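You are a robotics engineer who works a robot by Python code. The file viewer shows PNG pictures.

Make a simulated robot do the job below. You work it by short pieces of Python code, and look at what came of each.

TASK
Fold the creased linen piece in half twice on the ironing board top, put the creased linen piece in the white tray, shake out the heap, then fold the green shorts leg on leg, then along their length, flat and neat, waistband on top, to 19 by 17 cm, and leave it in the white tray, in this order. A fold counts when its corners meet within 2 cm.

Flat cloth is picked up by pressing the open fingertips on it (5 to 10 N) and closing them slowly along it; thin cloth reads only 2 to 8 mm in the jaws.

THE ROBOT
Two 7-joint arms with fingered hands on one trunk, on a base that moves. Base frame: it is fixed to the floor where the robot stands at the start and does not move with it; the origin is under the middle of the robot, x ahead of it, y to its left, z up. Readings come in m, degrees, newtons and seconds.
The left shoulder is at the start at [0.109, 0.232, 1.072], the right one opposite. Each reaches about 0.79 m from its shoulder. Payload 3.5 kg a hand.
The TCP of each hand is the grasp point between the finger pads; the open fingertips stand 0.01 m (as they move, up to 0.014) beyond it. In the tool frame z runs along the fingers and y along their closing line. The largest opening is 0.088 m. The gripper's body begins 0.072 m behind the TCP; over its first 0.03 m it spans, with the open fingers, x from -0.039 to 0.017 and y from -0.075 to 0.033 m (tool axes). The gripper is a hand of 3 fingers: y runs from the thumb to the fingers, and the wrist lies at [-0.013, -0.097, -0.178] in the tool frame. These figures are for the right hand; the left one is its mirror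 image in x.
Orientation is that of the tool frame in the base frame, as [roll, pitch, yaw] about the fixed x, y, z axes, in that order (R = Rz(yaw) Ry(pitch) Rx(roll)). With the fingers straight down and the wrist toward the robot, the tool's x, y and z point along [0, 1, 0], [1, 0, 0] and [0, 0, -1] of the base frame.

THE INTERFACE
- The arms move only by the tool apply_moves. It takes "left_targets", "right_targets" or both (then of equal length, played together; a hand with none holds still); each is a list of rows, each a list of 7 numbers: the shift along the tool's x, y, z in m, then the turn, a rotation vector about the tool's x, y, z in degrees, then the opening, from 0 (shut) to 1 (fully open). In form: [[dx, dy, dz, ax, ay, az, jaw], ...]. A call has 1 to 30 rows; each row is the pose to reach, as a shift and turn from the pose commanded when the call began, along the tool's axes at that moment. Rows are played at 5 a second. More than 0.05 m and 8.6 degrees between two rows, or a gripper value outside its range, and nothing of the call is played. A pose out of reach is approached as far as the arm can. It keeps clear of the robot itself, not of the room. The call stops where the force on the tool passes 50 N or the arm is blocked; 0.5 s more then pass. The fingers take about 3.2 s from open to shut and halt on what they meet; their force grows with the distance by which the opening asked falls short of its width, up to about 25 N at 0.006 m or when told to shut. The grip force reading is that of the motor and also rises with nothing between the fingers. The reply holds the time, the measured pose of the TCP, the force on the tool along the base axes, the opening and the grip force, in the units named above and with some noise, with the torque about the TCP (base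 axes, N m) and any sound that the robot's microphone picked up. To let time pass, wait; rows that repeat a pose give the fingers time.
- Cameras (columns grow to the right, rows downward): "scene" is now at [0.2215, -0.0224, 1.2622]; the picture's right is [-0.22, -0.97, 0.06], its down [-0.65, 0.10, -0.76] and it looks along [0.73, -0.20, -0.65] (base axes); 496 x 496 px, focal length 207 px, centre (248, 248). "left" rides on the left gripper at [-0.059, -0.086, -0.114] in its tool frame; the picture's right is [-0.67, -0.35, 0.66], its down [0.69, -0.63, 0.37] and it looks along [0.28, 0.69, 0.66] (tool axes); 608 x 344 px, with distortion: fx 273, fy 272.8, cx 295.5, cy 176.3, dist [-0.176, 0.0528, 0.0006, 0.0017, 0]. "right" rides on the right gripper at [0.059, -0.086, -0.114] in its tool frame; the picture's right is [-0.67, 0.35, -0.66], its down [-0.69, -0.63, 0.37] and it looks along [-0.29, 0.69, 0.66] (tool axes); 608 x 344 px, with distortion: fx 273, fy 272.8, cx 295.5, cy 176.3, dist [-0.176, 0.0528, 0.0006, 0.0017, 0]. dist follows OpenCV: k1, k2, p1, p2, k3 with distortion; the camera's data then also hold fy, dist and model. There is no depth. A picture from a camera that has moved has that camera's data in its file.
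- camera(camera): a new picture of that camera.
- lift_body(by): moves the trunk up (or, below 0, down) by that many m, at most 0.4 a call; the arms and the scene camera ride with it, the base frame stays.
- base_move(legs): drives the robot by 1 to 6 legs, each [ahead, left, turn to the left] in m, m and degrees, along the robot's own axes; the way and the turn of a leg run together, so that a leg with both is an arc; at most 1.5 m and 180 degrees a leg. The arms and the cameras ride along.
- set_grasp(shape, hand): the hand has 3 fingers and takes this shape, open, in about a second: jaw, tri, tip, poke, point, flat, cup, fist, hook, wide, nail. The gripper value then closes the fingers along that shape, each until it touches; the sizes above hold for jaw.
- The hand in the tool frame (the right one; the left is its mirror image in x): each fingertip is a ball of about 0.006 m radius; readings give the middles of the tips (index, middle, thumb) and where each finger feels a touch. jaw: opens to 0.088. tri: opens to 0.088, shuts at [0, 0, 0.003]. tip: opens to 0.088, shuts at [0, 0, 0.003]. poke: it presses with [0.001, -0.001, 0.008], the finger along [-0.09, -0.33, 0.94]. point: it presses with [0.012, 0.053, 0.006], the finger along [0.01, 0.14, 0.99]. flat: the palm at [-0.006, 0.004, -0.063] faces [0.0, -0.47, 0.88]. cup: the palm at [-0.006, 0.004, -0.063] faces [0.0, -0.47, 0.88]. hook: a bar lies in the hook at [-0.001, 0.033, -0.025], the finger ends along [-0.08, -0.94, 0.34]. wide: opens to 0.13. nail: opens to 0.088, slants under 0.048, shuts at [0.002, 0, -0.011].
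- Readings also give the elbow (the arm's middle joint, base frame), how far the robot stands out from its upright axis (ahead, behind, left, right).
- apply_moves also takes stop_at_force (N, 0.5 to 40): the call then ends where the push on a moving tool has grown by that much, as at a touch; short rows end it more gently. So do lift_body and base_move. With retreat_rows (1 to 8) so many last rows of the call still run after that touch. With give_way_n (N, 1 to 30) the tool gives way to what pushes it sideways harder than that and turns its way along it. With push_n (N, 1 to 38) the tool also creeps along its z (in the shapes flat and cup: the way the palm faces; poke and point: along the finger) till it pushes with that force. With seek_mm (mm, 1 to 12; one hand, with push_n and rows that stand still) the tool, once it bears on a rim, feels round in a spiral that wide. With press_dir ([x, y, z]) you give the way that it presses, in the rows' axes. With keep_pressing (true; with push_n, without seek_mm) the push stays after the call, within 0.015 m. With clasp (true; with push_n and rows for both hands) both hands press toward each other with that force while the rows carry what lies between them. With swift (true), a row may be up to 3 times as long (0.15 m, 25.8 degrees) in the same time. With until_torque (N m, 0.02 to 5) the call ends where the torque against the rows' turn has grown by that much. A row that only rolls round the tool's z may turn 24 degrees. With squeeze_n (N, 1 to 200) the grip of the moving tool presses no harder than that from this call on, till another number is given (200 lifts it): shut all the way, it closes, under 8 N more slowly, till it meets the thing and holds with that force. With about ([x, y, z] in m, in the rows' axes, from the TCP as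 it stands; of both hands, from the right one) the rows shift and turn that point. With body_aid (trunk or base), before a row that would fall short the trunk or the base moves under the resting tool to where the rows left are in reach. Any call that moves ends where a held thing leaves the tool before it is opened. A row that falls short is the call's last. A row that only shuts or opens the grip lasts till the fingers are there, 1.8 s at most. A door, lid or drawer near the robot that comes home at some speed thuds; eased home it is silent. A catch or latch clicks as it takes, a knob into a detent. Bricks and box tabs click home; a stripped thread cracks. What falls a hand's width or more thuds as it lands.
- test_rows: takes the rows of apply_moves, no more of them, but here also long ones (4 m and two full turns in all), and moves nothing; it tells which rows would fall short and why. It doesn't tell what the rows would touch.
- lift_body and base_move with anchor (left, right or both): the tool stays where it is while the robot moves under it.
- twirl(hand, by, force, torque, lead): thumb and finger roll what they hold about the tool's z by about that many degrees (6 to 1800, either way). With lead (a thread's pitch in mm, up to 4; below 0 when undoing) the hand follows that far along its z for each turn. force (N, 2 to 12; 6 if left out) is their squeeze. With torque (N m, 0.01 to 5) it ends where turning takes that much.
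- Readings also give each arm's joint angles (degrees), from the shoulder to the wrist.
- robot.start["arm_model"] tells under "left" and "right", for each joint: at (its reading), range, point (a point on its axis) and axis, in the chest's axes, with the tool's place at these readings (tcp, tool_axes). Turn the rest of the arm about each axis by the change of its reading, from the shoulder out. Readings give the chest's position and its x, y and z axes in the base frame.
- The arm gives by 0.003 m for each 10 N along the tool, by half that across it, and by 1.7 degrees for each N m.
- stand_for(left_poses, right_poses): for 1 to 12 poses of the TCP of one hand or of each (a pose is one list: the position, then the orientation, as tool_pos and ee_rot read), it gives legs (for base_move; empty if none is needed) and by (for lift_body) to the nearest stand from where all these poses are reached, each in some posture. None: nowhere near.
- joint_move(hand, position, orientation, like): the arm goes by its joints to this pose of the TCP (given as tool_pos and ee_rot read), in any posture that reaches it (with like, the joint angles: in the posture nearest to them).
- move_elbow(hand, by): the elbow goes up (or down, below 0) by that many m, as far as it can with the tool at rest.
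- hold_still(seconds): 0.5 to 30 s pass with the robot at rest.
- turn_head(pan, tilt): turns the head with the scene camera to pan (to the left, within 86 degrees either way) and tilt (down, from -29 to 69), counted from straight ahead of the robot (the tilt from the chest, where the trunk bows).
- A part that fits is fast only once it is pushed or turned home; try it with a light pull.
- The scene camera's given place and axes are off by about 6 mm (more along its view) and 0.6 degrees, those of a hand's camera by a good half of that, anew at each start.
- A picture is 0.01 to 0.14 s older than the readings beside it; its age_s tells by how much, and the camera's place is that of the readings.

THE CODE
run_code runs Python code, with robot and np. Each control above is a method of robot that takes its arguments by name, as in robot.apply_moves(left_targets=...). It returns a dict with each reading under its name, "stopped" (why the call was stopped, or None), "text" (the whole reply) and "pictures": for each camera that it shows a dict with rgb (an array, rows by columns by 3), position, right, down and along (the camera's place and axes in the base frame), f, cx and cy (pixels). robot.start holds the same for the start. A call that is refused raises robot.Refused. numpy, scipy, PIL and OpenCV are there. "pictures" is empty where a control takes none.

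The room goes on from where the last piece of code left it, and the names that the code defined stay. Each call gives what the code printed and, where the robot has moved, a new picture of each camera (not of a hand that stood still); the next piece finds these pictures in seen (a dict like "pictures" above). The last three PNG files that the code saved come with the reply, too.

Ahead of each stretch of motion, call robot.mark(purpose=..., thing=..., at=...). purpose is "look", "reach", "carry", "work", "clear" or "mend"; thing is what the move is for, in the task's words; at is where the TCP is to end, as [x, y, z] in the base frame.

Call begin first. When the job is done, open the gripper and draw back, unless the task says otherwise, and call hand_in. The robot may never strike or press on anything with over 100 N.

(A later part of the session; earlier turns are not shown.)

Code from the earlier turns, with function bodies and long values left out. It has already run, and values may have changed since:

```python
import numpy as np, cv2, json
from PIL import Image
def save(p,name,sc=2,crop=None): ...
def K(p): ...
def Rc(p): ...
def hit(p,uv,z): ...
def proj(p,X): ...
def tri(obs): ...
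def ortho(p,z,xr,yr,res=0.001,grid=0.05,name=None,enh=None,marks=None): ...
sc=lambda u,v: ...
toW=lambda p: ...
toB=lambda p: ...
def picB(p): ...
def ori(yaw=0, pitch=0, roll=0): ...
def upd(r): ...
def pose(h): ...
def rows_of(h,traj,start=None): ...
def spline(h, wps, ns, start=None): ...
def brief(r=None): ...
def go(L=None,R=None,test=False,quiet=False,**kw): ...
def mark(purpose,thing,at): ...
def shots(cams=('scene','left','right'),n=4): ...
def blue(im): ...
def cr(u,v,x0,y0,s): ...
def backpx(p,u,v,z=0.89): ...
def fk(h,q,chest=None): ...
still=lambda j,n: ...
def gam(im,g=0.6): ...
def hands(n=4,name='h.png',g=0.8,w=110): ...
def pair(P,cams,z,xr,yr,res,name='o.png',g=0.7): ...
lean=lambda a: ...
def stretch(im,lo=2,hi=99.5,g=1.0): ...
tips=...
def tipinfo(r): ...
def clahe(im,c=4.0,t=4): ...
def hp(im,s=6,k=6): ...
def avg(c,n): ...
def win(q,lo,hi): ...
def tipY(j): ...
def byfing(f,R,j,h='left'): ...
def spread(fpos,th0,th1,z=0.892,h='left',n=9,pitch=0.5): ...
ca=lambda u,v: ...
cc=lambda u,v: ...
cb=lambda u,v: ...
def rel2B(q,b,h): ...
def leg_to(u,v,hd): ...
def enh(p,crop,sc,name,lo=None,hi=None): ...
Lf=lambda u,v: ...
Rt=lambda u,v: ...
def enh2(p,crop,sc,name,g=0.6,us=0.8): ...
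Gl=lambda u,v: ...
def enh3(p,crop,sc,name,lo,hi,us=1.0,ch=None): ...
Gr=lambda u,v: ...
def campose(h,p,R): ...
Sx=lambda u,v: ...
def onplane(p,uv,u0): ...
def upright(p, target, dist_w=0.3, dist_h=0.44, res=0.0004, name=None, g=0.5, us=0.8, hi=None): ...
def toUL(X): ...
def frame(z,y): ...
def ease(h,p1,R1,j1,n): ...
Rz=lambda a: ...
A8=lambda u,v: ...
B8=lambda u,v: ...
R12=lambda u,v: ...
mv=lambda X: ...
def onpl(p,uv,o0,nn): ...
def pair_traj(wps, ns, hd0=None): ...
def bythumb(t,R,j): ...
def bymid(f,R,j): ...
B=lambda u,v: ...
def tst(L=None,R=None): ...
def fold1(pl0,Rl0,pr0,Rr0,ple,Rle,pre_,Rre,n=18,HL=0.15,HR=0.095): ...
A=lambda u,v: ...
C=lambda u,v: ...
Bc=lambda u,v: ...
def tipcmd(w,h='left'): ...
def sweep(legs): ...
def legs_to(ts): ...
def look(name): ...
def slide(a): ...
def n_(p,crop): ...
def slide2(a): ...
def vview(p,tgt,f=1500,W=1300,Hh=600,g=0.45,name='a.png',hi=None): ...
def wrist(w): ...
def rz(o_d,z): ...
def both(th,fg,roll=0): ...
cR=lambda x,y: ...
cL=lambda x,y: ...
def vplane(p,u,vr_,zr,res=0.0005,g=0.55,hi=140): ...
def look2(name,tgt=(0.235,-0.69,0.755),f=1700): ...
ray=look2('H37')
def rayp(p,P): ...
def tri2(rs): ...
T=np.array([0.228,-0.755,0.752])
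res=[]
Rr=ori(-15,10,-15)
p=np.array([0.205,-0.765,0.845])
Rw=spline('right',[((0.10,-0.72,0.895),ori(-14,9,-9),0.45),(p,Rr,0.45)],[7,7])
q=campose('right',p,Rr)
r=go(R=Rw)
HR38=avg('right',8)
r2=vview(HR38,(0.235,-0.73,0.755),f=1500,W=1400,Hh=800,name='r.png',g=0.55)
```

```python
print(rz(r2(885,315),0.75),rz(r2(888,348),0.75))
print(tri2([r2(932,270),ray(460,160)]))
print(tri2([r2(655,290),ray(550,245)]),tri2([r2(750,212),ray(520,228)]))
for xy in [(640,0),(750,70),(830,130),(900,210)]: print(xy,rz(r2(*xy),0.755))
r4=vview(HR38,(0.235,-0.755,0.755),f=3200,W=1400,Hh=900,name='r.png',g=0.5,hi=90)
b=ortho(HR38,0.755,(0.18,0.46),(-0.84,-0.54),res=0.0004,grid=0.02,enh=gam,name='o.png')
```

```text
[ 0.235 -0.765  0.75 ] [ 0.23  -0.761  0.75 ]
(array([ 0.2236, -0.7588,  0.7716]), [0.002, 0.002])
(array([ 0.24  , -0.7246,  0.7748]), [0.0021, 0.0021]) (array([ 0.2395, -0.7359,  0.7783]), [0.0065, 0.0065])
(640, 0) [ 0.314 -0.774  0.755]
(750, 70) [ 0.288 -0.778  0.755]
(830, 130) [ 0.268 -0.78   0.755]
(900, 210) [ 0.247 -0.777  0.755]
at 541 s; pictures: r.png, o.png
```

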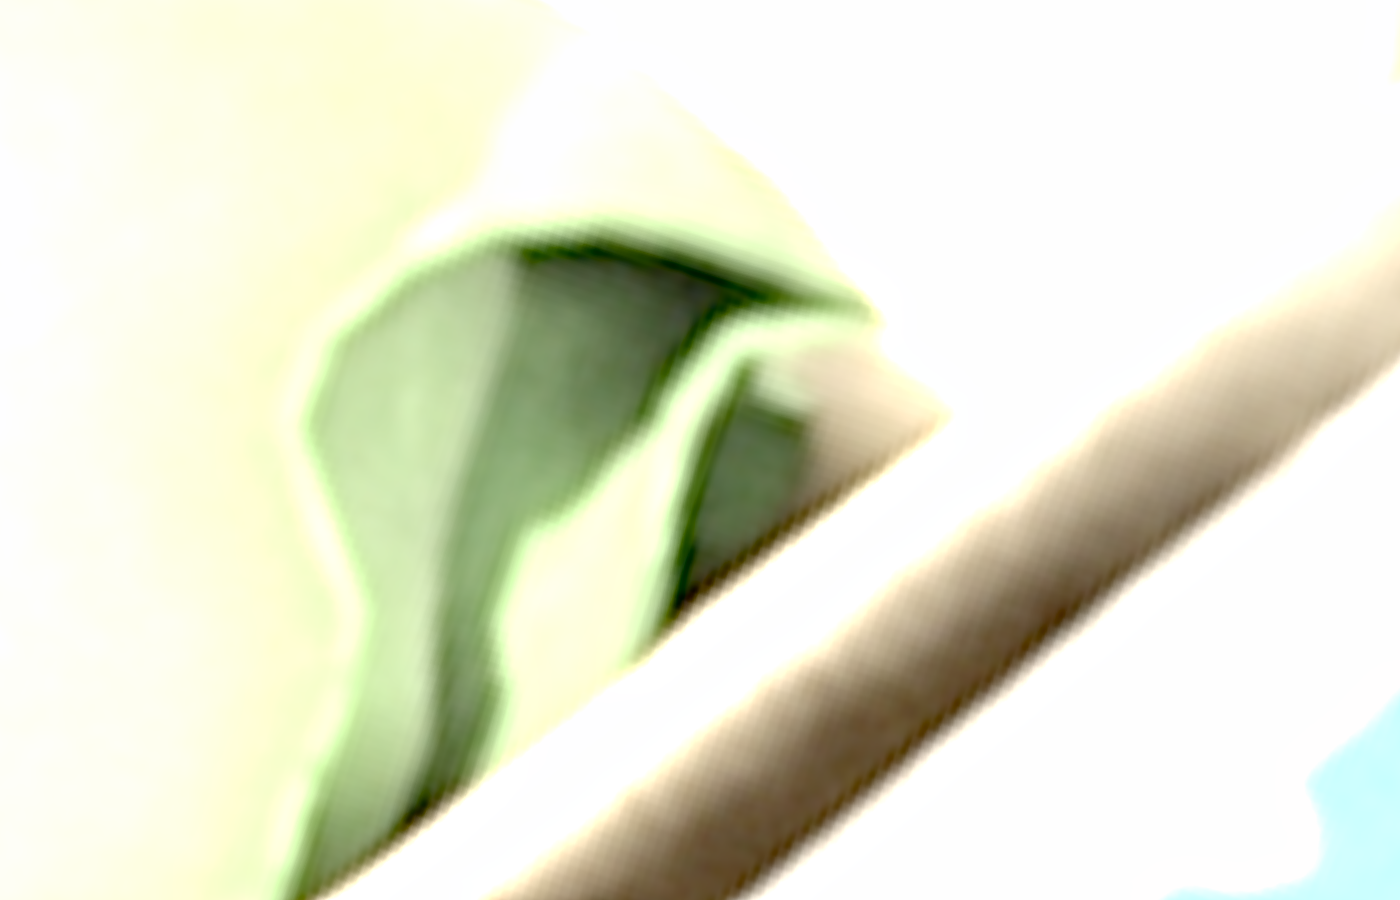

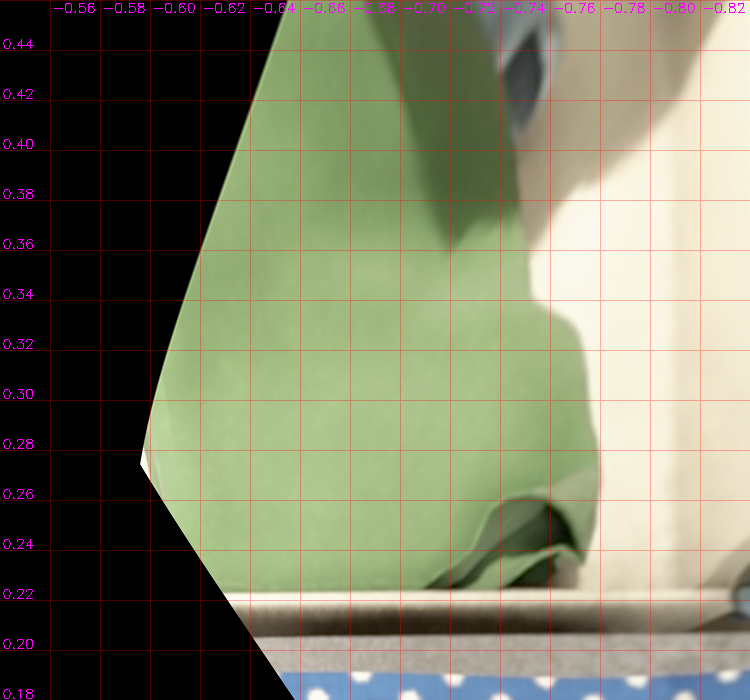

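```python
mark('carry','green shorts',(0.428,-0.641,0.897))
L=ease('left',(0.428,-0.641,0.897),ori(-165,-15,0),0.0,4)
print(tst(L), wrist(L[-1]))
r=go(L); print('leant' in r['text'])
HR39=avg('right',8)
r2=vview(HR39,(0.245,-0.73,0.755),f=1500,W=1400,Hh=800,name='r.png',g=0.55)
H39={c:avg(c,6) for c in ['scene','left']}
ray_=vview(H39['left'],(0.245,-0.69,0.755),f=1700,W=1400,Hh=700,name='a.png',g=0.6)
a=ortho(H39['scene'],0.755,(0.18,0.46),(-0.84,-0.54),res=0.0005,grid=0.02,enh=gam)
b=ortho(H39['left'],0.755,(0.18,0.46),(-0.84,-0.54),res=0.0005,grid=0.02,enh=gam)
save(np.hstack([a,b]),'o.png',1)
```

```text
every row is in reach |  [ 0.47736688 -0.64123077  1.09404024]
t 543.0 stopped None
left [ 0.4265 -0.6415  0.8976] ypr [-164.8  -14.8   -0.3] F [ 2.1 -0.5 -1.4] gap 0.0063 gf 13.1 elb [ 0.623 -0.392  1.106] q [68.9, 49.1, -60.8, 91.7, 116.0, -85.9, -15.5]
right [ 0.2049 -0.7637  0.8441] ypr [-14.9   9.9 -14.9] F [-1.3 -2.  -1.1] gap 0.0399 gf 0.0 elb [-0.043 -0.642  1.251] q [108.2, 41.9, -140.4, 100.5, 137.7, 27.9, -49.6]
False
at 543 s; pictures: scene, left, r.png, a.png, o.png
```

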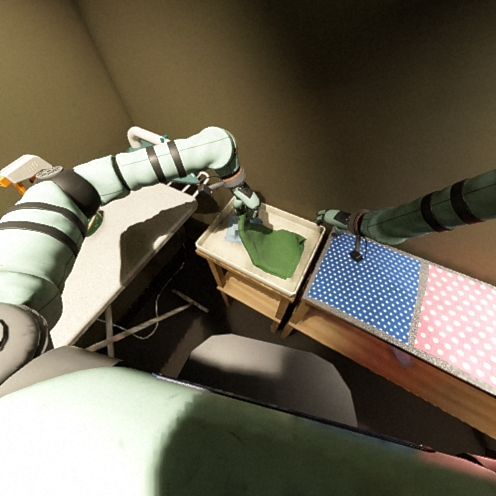

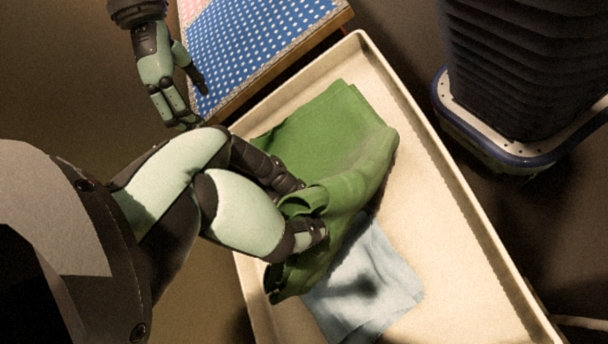

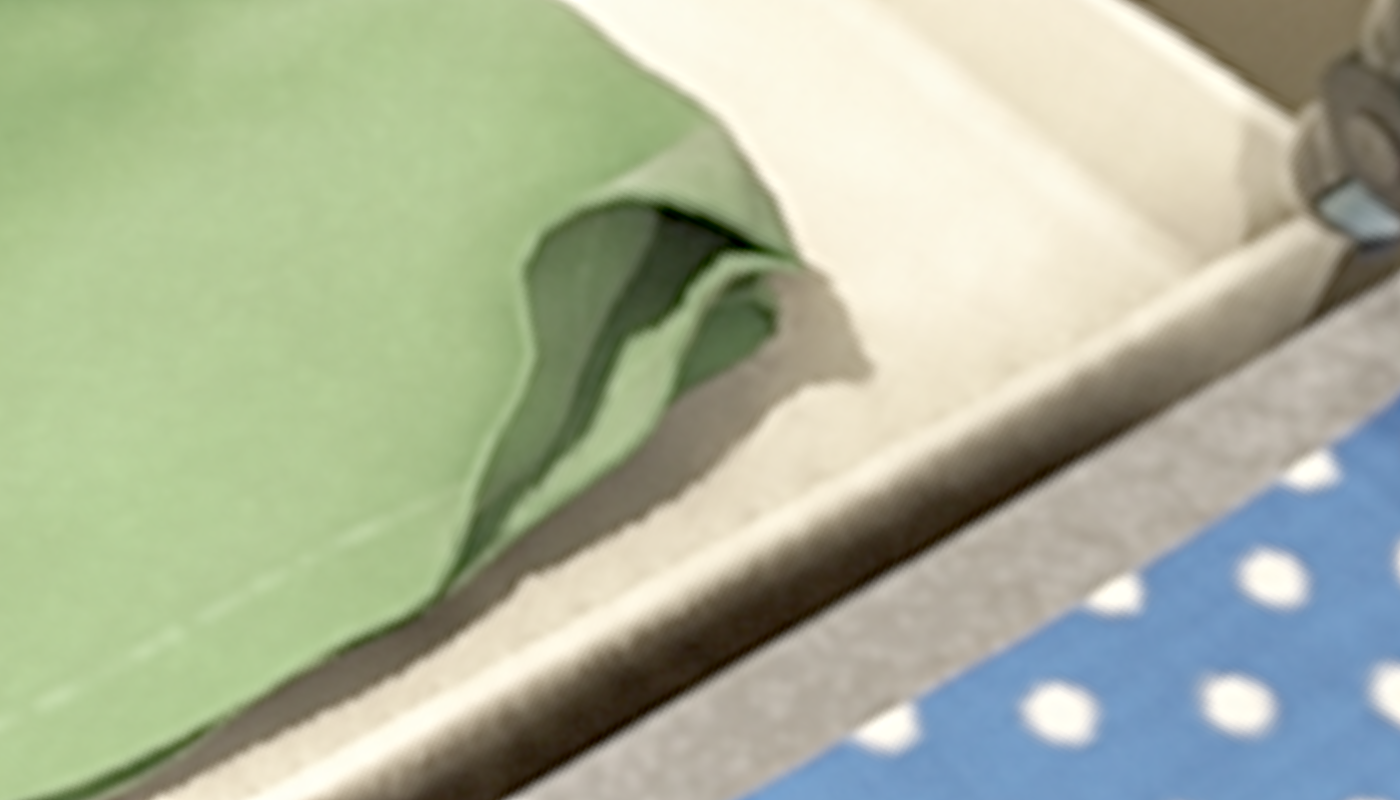

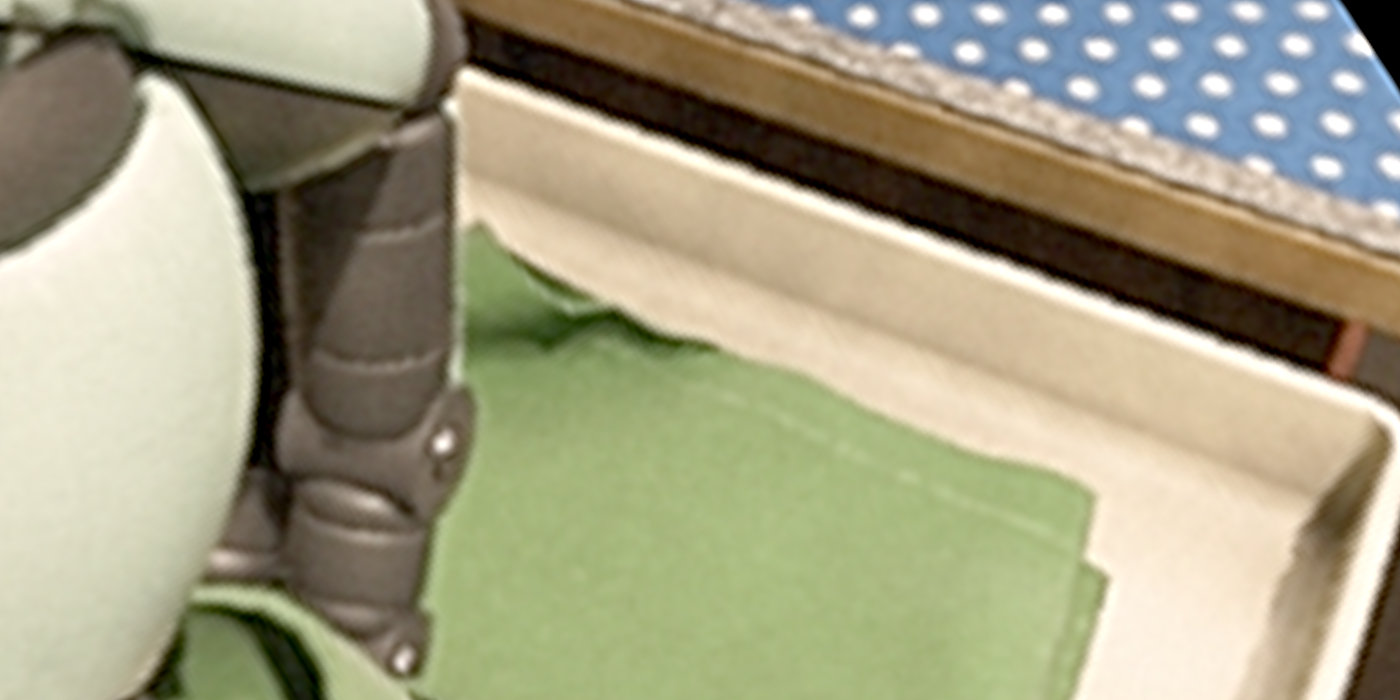

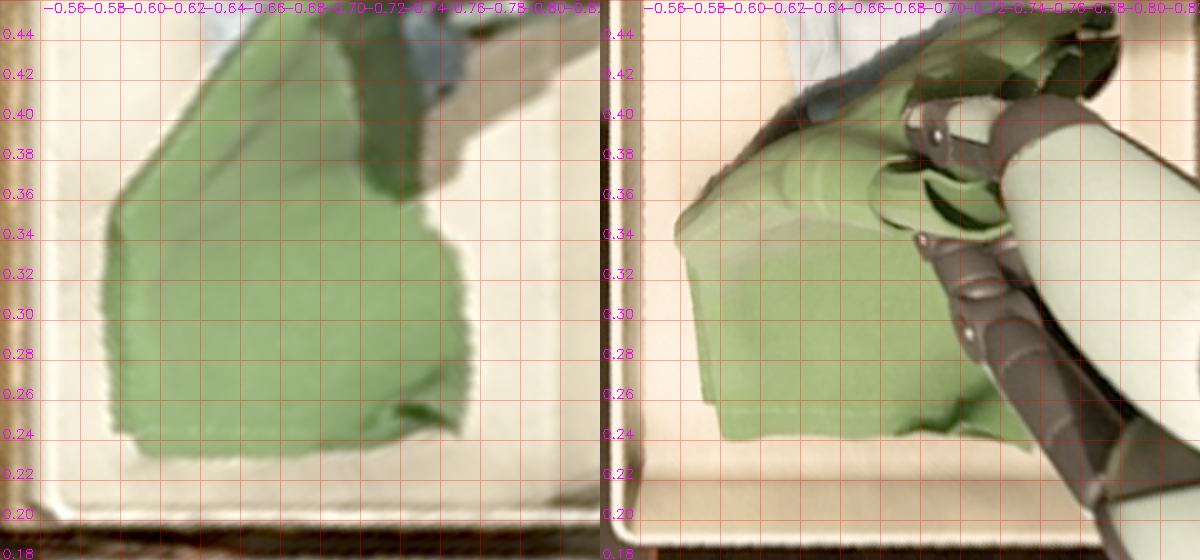

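```python
print('lower',rz(r2(775,332),0.749),rz(r2(680,392),0.749),rz(r2(772,300),0.751))
print('upper',tri2([r2(803,265),ray_(480,222)]), tri2([r2(530,255),ray_(570,312)]), tri2([r2(655,200),ray_(535,285)]))
print('inner',rz(ray_(1093,493),0.757),rz(ray_(1108,577),0.749))
for xy in [(440,595),(330,660),(100,780)]: print(rz(r2(*xy),0.757))
r4=vview(HR39,(0.252,-0.745,0.755),f=3600,W=1400,Hh=900,name='r.png',g=0.6,hi=170)
```

```text
lower [ 0.254 -0.75   0.749] [ 0.252 -0.731  0.749] [ 0.259 -0.752  0.751]
upper (array([ 0.2463, -0.7466,  0.7704]), [0.0019, 0.0019]) (array([ 0.2642, -0.7125,  0.7755]), [0.0025, 0.0025]) (array([ 0.2606, -0.727 ,  0.7771]), [0.0067, 0.0067])
inner [ 0.243 -0.601  0.757] [ 0.255 -0.592  0.749]
[ 0.235 -0.683  0.757]
[ 0.234 -0.667  0.757]
[ 0.233 -0.638  0.757]
at 543 s; pictures: r.png
```

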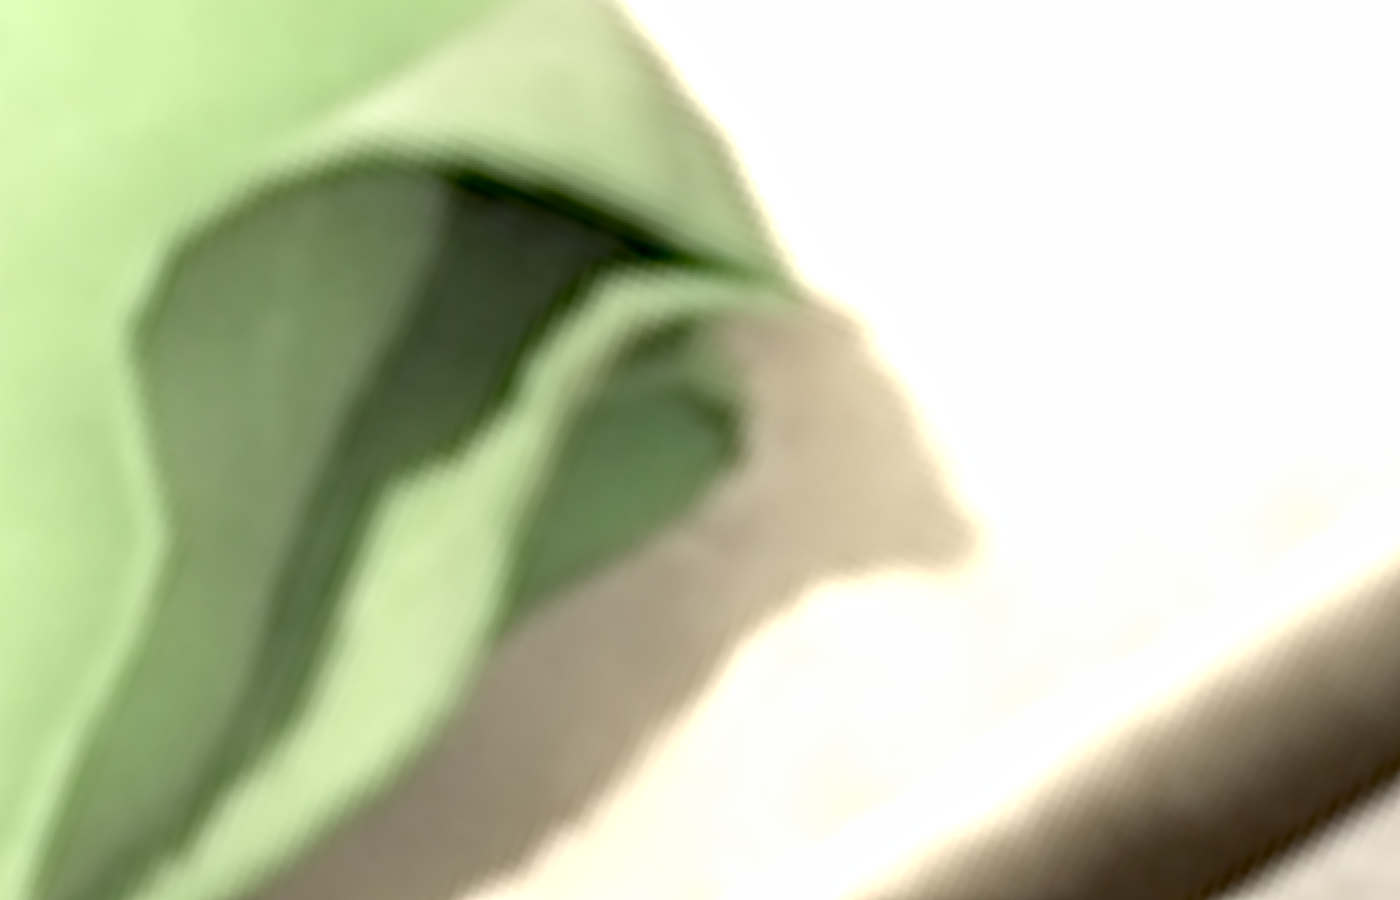

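```python
Rr=ori(0,-5,-8)
Rw=spline('right',[((0.275,-0.715,0.825),ori(-4,0,-10),0.2),((0.298,-0.694,0.785),Rr,0.12),((0.299,-0.693,0.762),Rr,0.12)],[5,4,3])
L=ease('left',(0.412,-0.641,0.893),ori(-168,-15,0),0.0,len(Rw))
print(tst(L,Rw), Rw[-1][0]+Rr@np.array([-0.013,-0.097,-0.178]))
mark('work','green shorts',(0.299,-0.693,0.762))
r=go(L,Rw); print('leant' in r['text']); print(np.round(tips('right'),4))
HR40=avg('right',6); Image.fromarray(gam(HR40['rgb'])).resize((1216,688),Image.BICUBIC).save('r.png')
H40={c:avg(c,6) for c in ['scene','left']}
enh2(H40['scene'],(190,180,330,300),8,'s.png',0.55,1.0)
```

```text
every row is in reach |  [ 0.21788954 -0.68110067  0.94785344]
t 545.8 stopped None
left [ 0.4124 -0.64    0.893 ] ypr [-167.8  -15.1    0.2] F [ 1.6 -1.6 -0.8] gap 0.0065 gf 13.2 elb [ 0.616 -0.398  1.102] q [69.1, 47.3, -61.5, 92.3, 115.0, -86.2, -16.3]
right [ 0.2986 -0.6929  0.7615] ypr [-0.2 -5.2 -8.2] F [-0.1 -1.2 -0.1] gap 0.009 gf 0.0 elb [ 0.068 -0.625  1.191] q [102.8, 18.2, -137.1, 80.6, 143.7, 3.7, -39.3]
False
[[ 0.3082 -0.6884  0.7561]
 [ 0.3092 -0.7025  0.7576]
 [ 0.2861 -0.694   0.7601]]
at 546 s; pictures: scene, right, left, r.png, s.png
```

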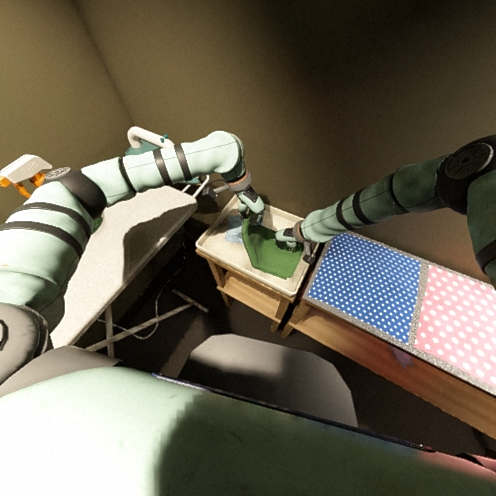

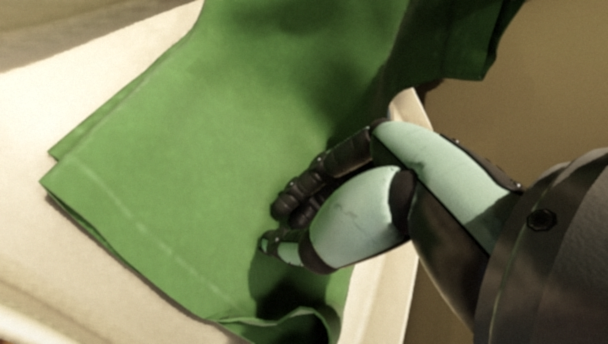

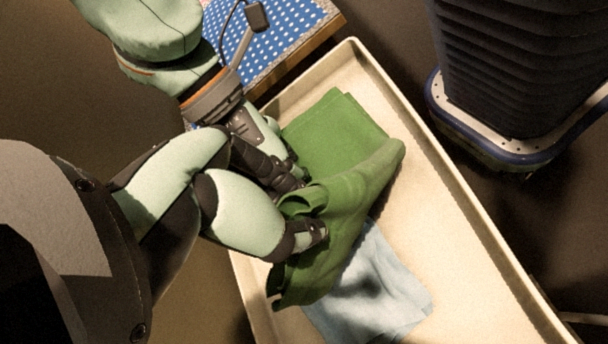

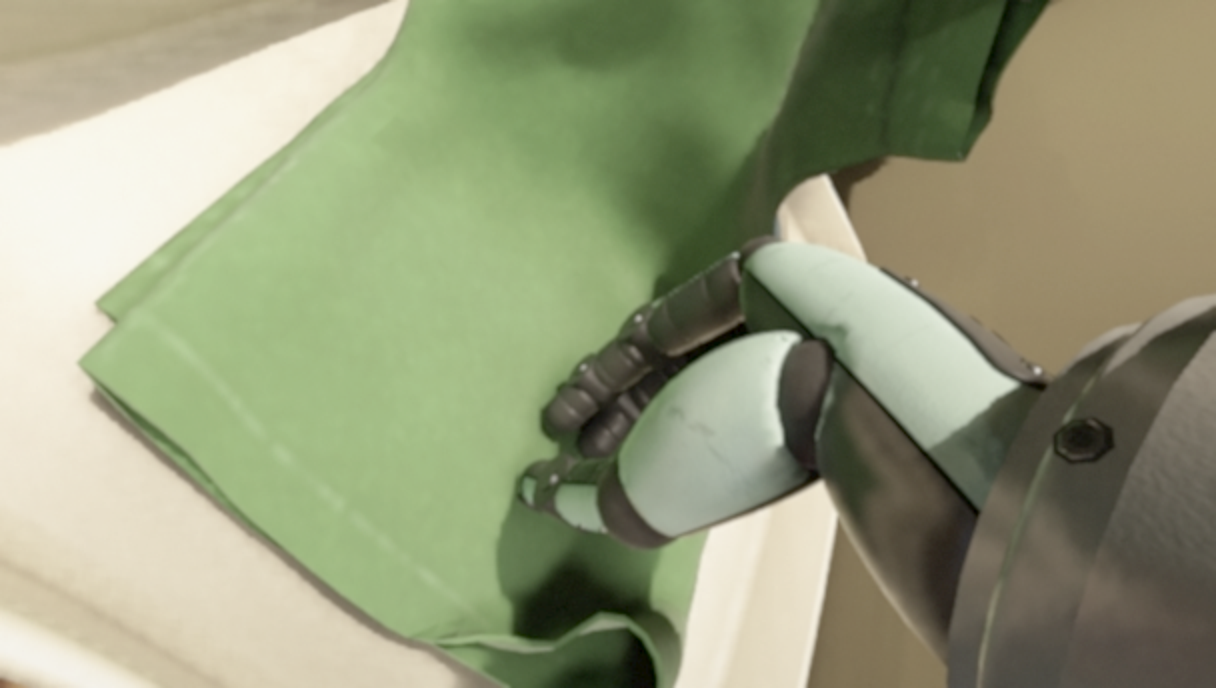

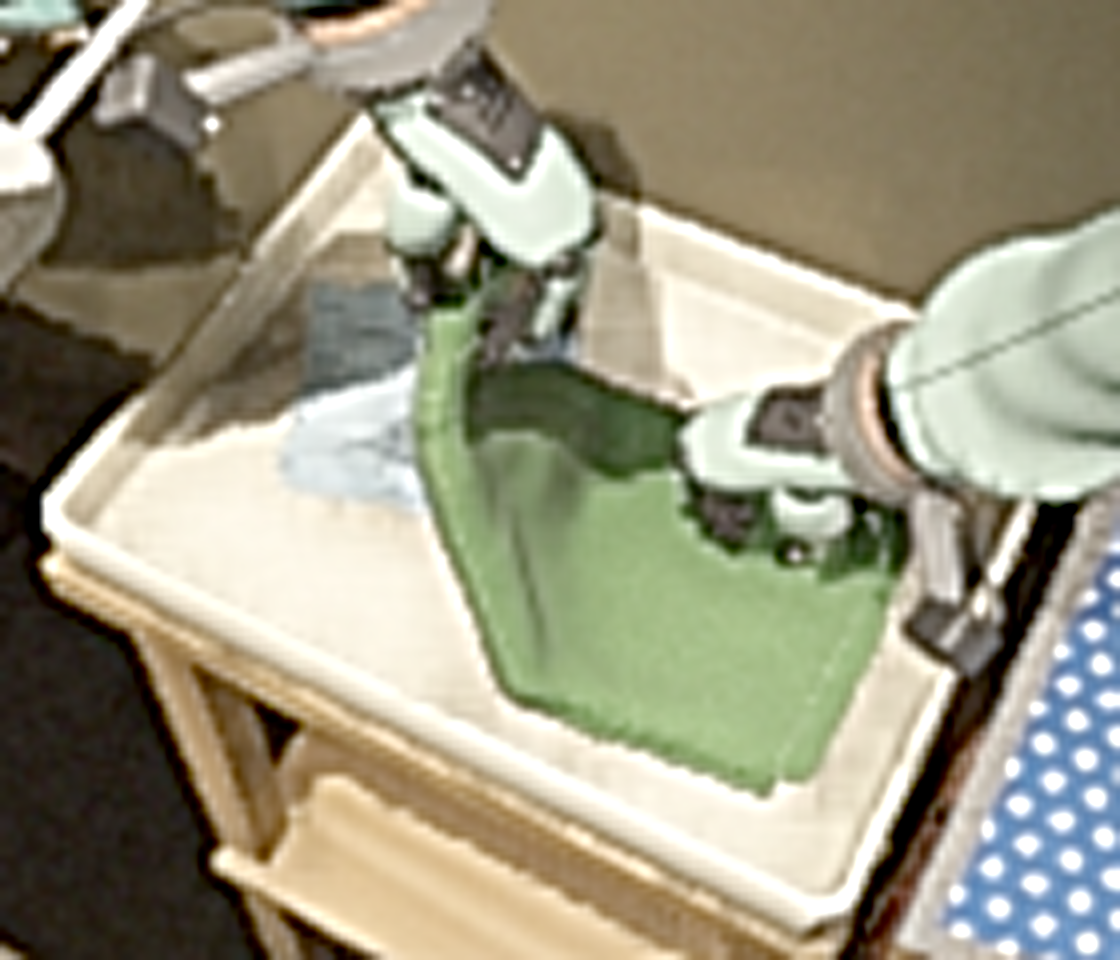

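```python
print(hit(HR40,(40,181),0.755).round(4),hit(HR40,(49,151.5),0.7495).round(4))
print(tri2([rayp(HR40,hit(HR40,(40,181),0.755)),ray_(1093,493)]),tri2([rayp(HR40,hit(HR40,(49,151.5),0.75)),ray_(1108,577)]))
R1=ori(0,-3,-5)
Rw=spline('right',[((0.299,-0.693,0.7585),R1,0.12),((0.289,-0.694,0.7585),R1,0.12)],[2,4])
mark('work','green shorts',(0.289,-0.694,0.7585))
r=go(R=Rw); print(np.round(tips('right'),4))
HR41=avg('right',6); Image.fromarray(gam(HR41['rgb'])).resize((1216,688),Image.BICUBIC).save('r.png')
a=ortho(HR40,0.753,(0.20,0.40),(-0.80,-0.55),res=0.0004,grid=0.02,enh=gam)
b=ortho(HR41,0.753,(0.20,0.40),(-0.80,-0.55),res=0.0004,grid=0.02,enh=gam)
save(np.hstack([a,b]),'o.png',1)
```

```text
Traceback (most recent call last):
  File "code250", line 1, in <module>
    print(hit(HR40,(40,181),0.755).round(4),hit(HR40,(49,151.5),0.7495).round(4))
          ~~~^^^^^^^^^^^^^^^^^^^^^
  File "code2", line 14, in hit
    d=ray(p,uv); o=np.array(p['position']); return o+d*(z-o[2])/d[2]
  File "code207", line 9, in <lambda>
    Image.fromarray(im).save(name); return lambda x,y:(o,a+(x-W/2)*rt/f+(y-Hh/2)*dn/f)
                                                            ~^~~~
TypeError: unsupported operand type(s) for -: 'dict' and 'float'
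at 546 s; pictures: none, as the robot has not moved
```

```python
def ray(p,uv):
    K=np.array([[p['f'],0,p['cx']],[0,p.get('fy',p['f']),p['cy']],[0,0,1.]])
    D=np.array(p['dist'],float) if 'dist' in p else np.zeros(5)
    x=cv2.undistortPointsIter(np.array([[uv]],float),K,D,None,None,(cv2.TERM_CRITERIA_COUNT|cv2.TERM_CRITERIA_EPS,100,1e-9))[0,0] if hasattr(cv2,'undistortPointsIter') else cv2.undistortPoints(np.array([[uv]],float),K,D)[0,0]
    d=np.linalg.solve(Rc(p),np.array([x[0],x[1],1.])); return d/np.linalg.norm(d)
X=hit(HR40,(40,181),0.755); print(X.round(4),proj(HR40,X),hit(HR40,(49,151.5),0.7495).round(4))
print(tri2([rayp(HR40,hit(HR40,(40,181),0.755)),ray_(1093,493)]),tri2([rayp(HR40,hit(HR40,(49,151.5),0.75)),ray_(1108,577)]))
R1=ori(0,-3,-5)
Rw=spline('right',[((0.299,-0.693,0.7585),R1,0.12),((0.289,-0.694,0.7585),R1,0.12)],[2,4])
mark('work','green shorts',(0.289,-0.694,0.7585))
r=go(R=Rw); print(np.round(tips('right'),4))
HR41=avg('right',6); Image.fromarray(gam(HR41['rgb'])).resize((1216,688),Image.BICUBIC).save('r.png')
a=ortho(HR40,0.753,(0.20,0.40),(-0.80,-0.55),res=0.0004,grid=0.02,enh=gam)
b=ortho(HR41,0.753,(0.20,0.40),(-0.80,-0.55),res=0.0004,grid=0.02,enh=gam)
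save(np.hstack([a,b]),'o.png',1)
```

```text
[ 0.2368 -0.5999  0.755 ] [[ 40. 181.]] [ 0.2469 -0.5924  0.7495]
(array([ 0.2376, -0.6006,  0.7514]), [0.0013, 0.0013]) (array([ 0.2487, -0.5918,  0.7417]), [0.0011, 0.0011])
t 547.5 stopped None
left [ 0.4123 -0.6399  0.893 ] ypr [-167.9  -15.1    0.2] F [ 2.1 -2.  -0.9] gap 0.0065 gf 12.6 elb [ 0.616 -0.398  1.102] q [69.1, 47.3, -61.5, 92.2, 115.0, -86.2, -16.3]
right [ 0.2893 -0.6935  0.7594] ypr [ 0.2 -2.9 -4.7] F [ 0.9 -0.3  1.9] gap 0.0109 gf 0.1 elb [ 0.032 -0.637  1.172] q [97.1, 24.7, -129.5, 80.1, 140.4, -1.6, -41.1]
[[ 0.3012 -0.6878  0.7562]
 [ 0.3001 -0.7028  0.7554]
 [ 0.2773 -0.6933  0.7578]]
at 547 s; pictures: scene, right, r.png, o.png
```

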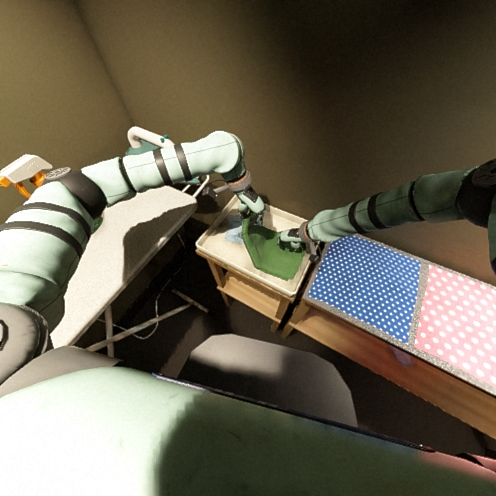

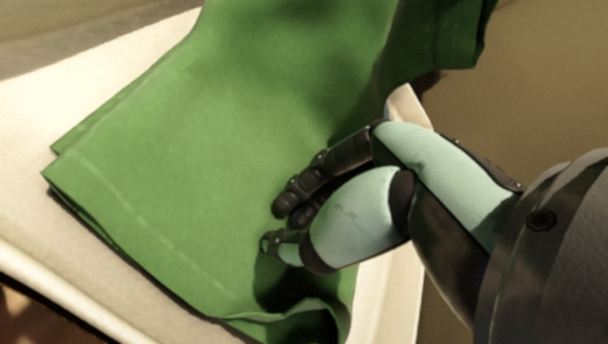

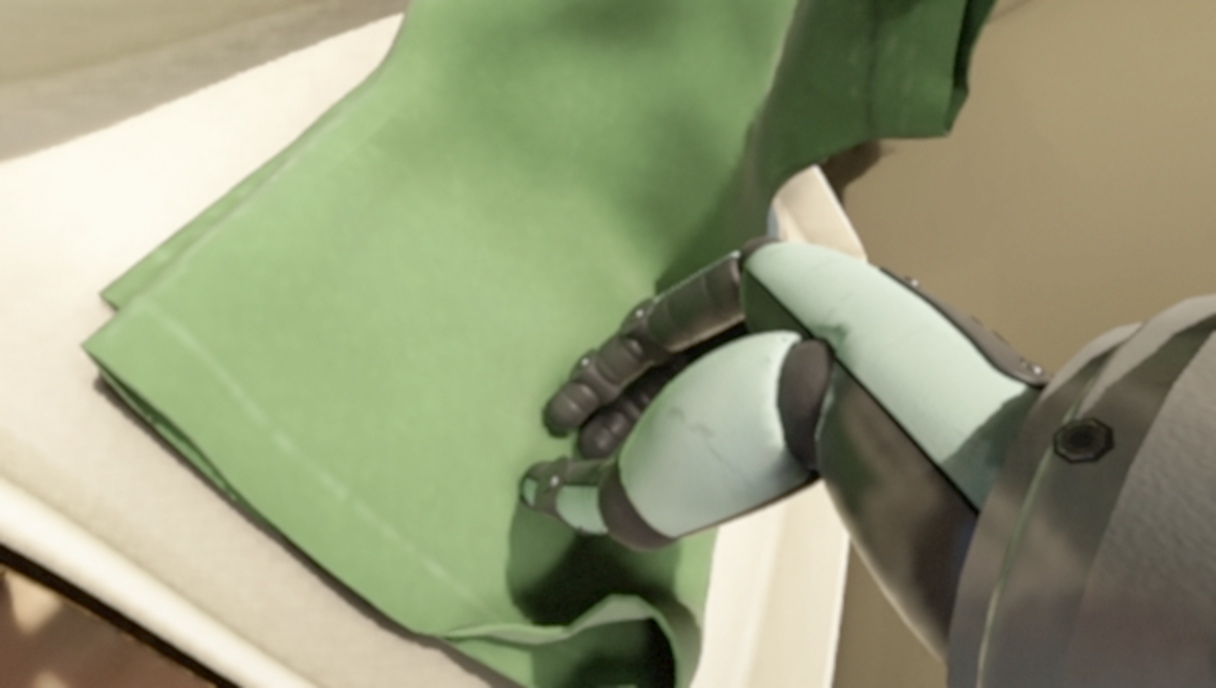

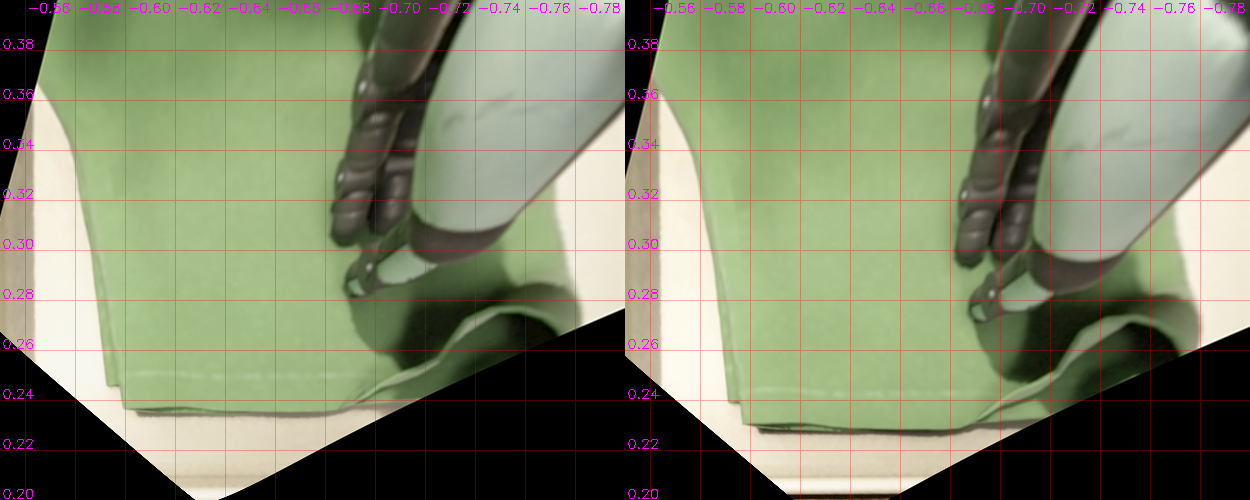

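```python
R2=ori(0,-6,-8)
Rw=spline('right',[((0.289,-0.712,0.770),R2,0.12),((0.268,-0.724,0.769),R2,0.12),((0.247,-0.733,0.765),R2,0.12),((0.245,-0.737,0.785),R2,0.12),((0.232,-0.755,0.828),ori(-8,3,-12),0.12),((0.205,-0.765,0.845),ori(-15,10,-15),0.12)],[3,3,3,2,3,3])
print(tst(R=Rw))
mark('work','green shorts',(0.247,-0.733,0.765))
r=go(R=Rw); print('leant' in r['text'])
HR42=avg('right',8)
r2=vview(HR42,(0.245,-0.73,0.755),f=1500,W=1400,Hh=800,name='r.png',g=0.55)
H42={c:avg(c,6) for c in ['scene','left']}
ray_=vview(H42['left'],(0.245,-0.69,0.755),f=1700,W=1400,Hh=700,name='a.png',g=0.6)
a=ortho(H42['scene'],0.755,(0.18,0.46),(-0.84,-0.54),res=0.0005,grid=0.02,enh=gam)
b=ortho(HR42,0.755,(0.18,0.46),(-0.84,-0.54),res=0.0005,grid=0.02,enh=gam)
save(np.hstack([a,b]),'o.png',1)
```

```text
every row is in reach | 
t 551.5 stopped None
left [ 0.412  -0.6403  0.893 ] ypr [-167.9  -15.1    0.2] F [ 1.6 -1.6  0.1] gap 0.0065 gf 13.4 elb [ 0.616 -0.398  1.102] q [69.1, 47.3, -61.5, 92.2, 115.0, -86.2, -16.3]
right [ 0.2045 -0.7653  0.8438] ypr [-14.8   9.8 -15.1] F [ 0.9 -1.7 -1.7] gap 0.0115 gf 0.0 elb [-0.035 -0.64   1.254] q [109.2, 40.5, -142.4, 100.2, 135.6, 29.1, -46.6]
False
at 552 s; pictures: scene, right, r.png, a.png, o.png
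```

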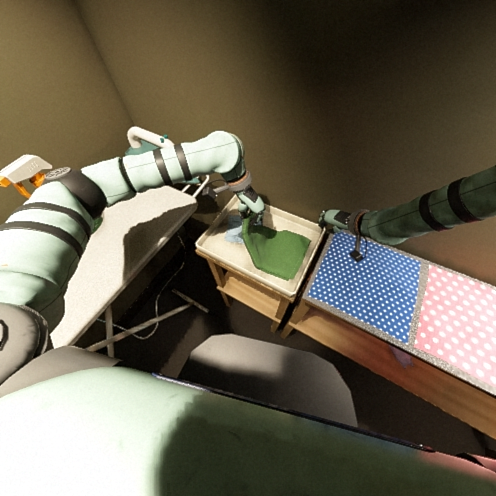

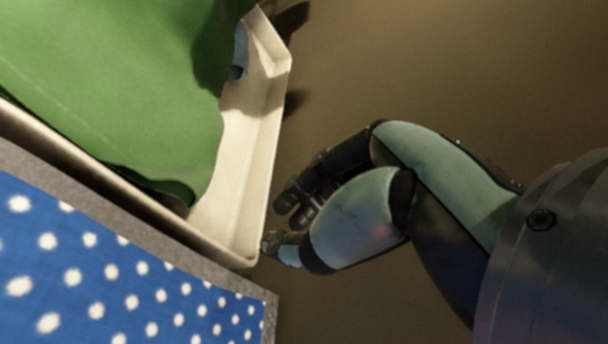

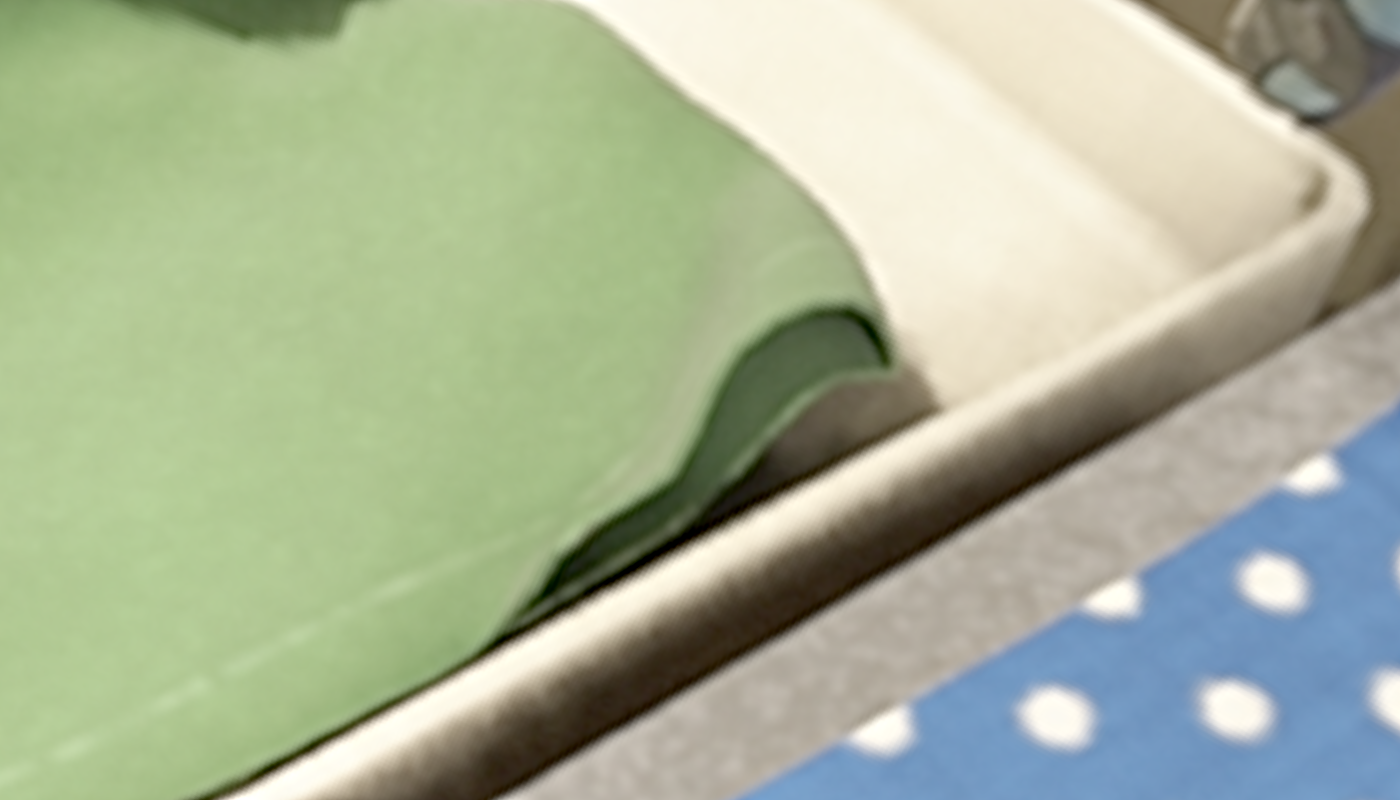

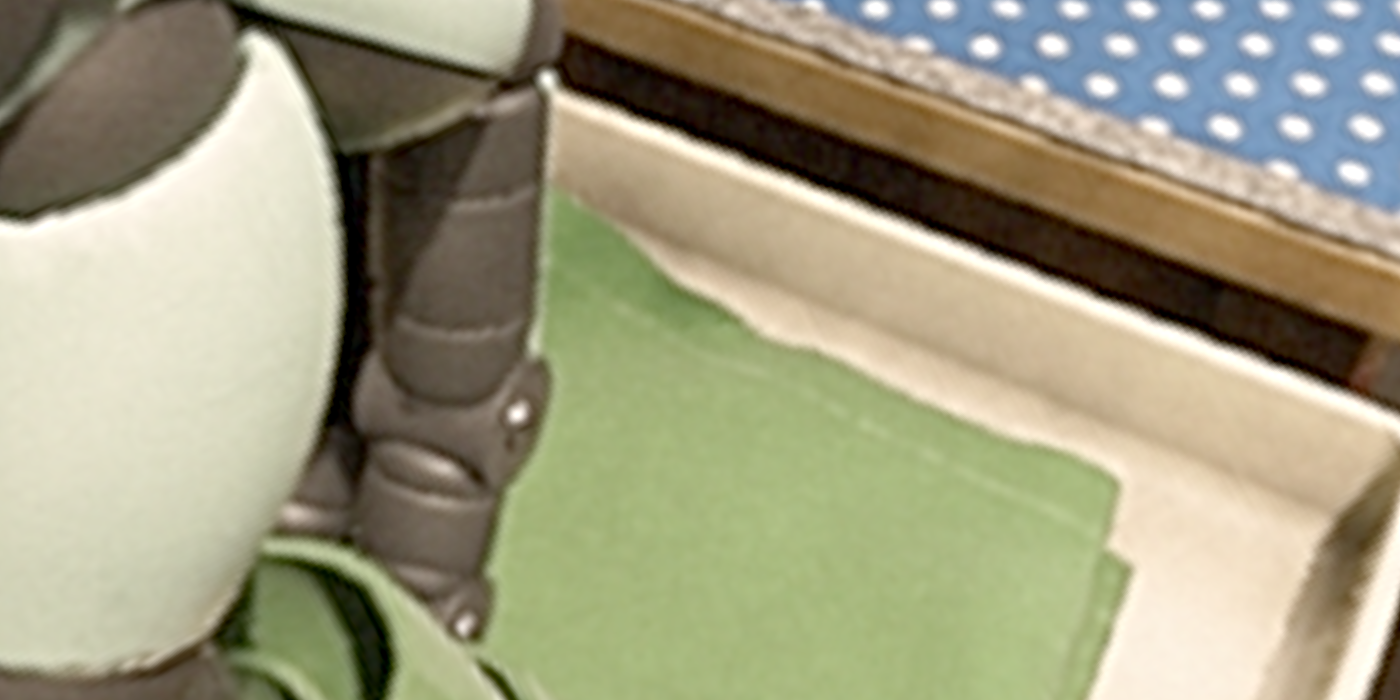

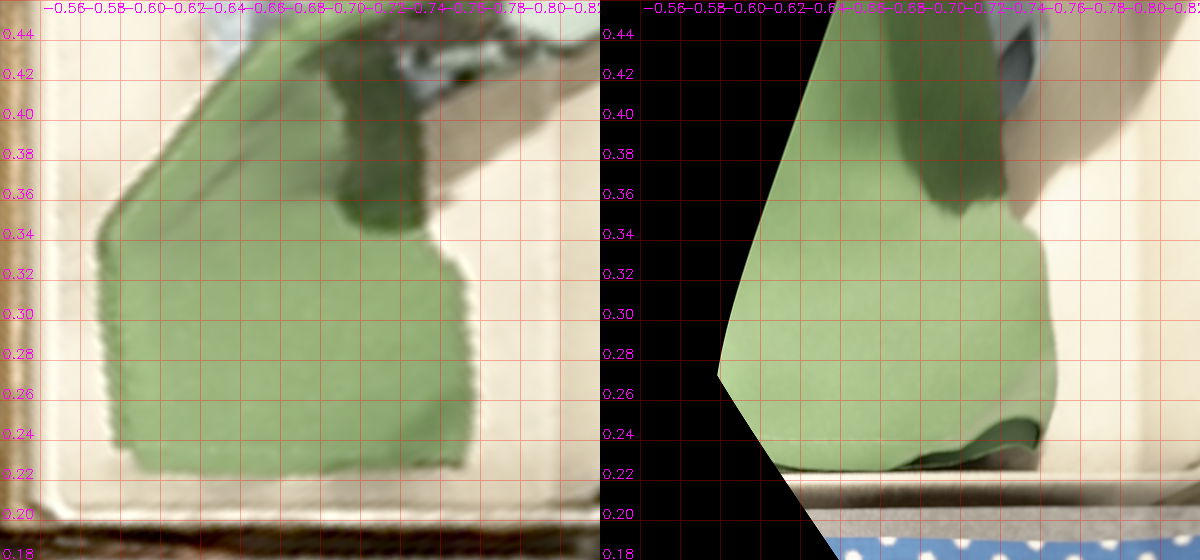

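```python
for z in (0.753,0.757,0.761,0.765): print(z,rz(r2(890,365),z),rz(r2(800,315),z+0.01))
print(tri2([r2(890,365),rayp(H42['scene'],(0.227+0.005,-0.752-0.006,0.755))]))
r4=vview(HR42,(0.24,-0.745,0.755),f=3600,W=1400,Hh=900,name='r.png',g=0.6,hi=170)
Image.fromarray(gam(H42['left']['rgb'])).resize((1216,688),Image.BICUBIC).save('l.png')
r5=vview(HR42,(0.38,-0.69,0.81),f=700,W=1200,Hh=800,name='a.png',g=0.55)
```

```text
0.753 [ 0.237 -0.758  0.753] [ 0.245 -0.747  0.763]
0.757 [ 0.234 -0.756  0.757] [ 0.242 -0.745  0.767]
0.761 [ 0.232 -0.754  0.761] [ 0.239 -0.743  0.771]
0.765 [ 0.229 -0.751  0.765] [ 0.236 -0.74   0.775]
(array([ 0.2317, -0.7535,  0.7611]), [0.0001, 0.0001])
at 552 s; pictures: r.png, l.png, a.png
```

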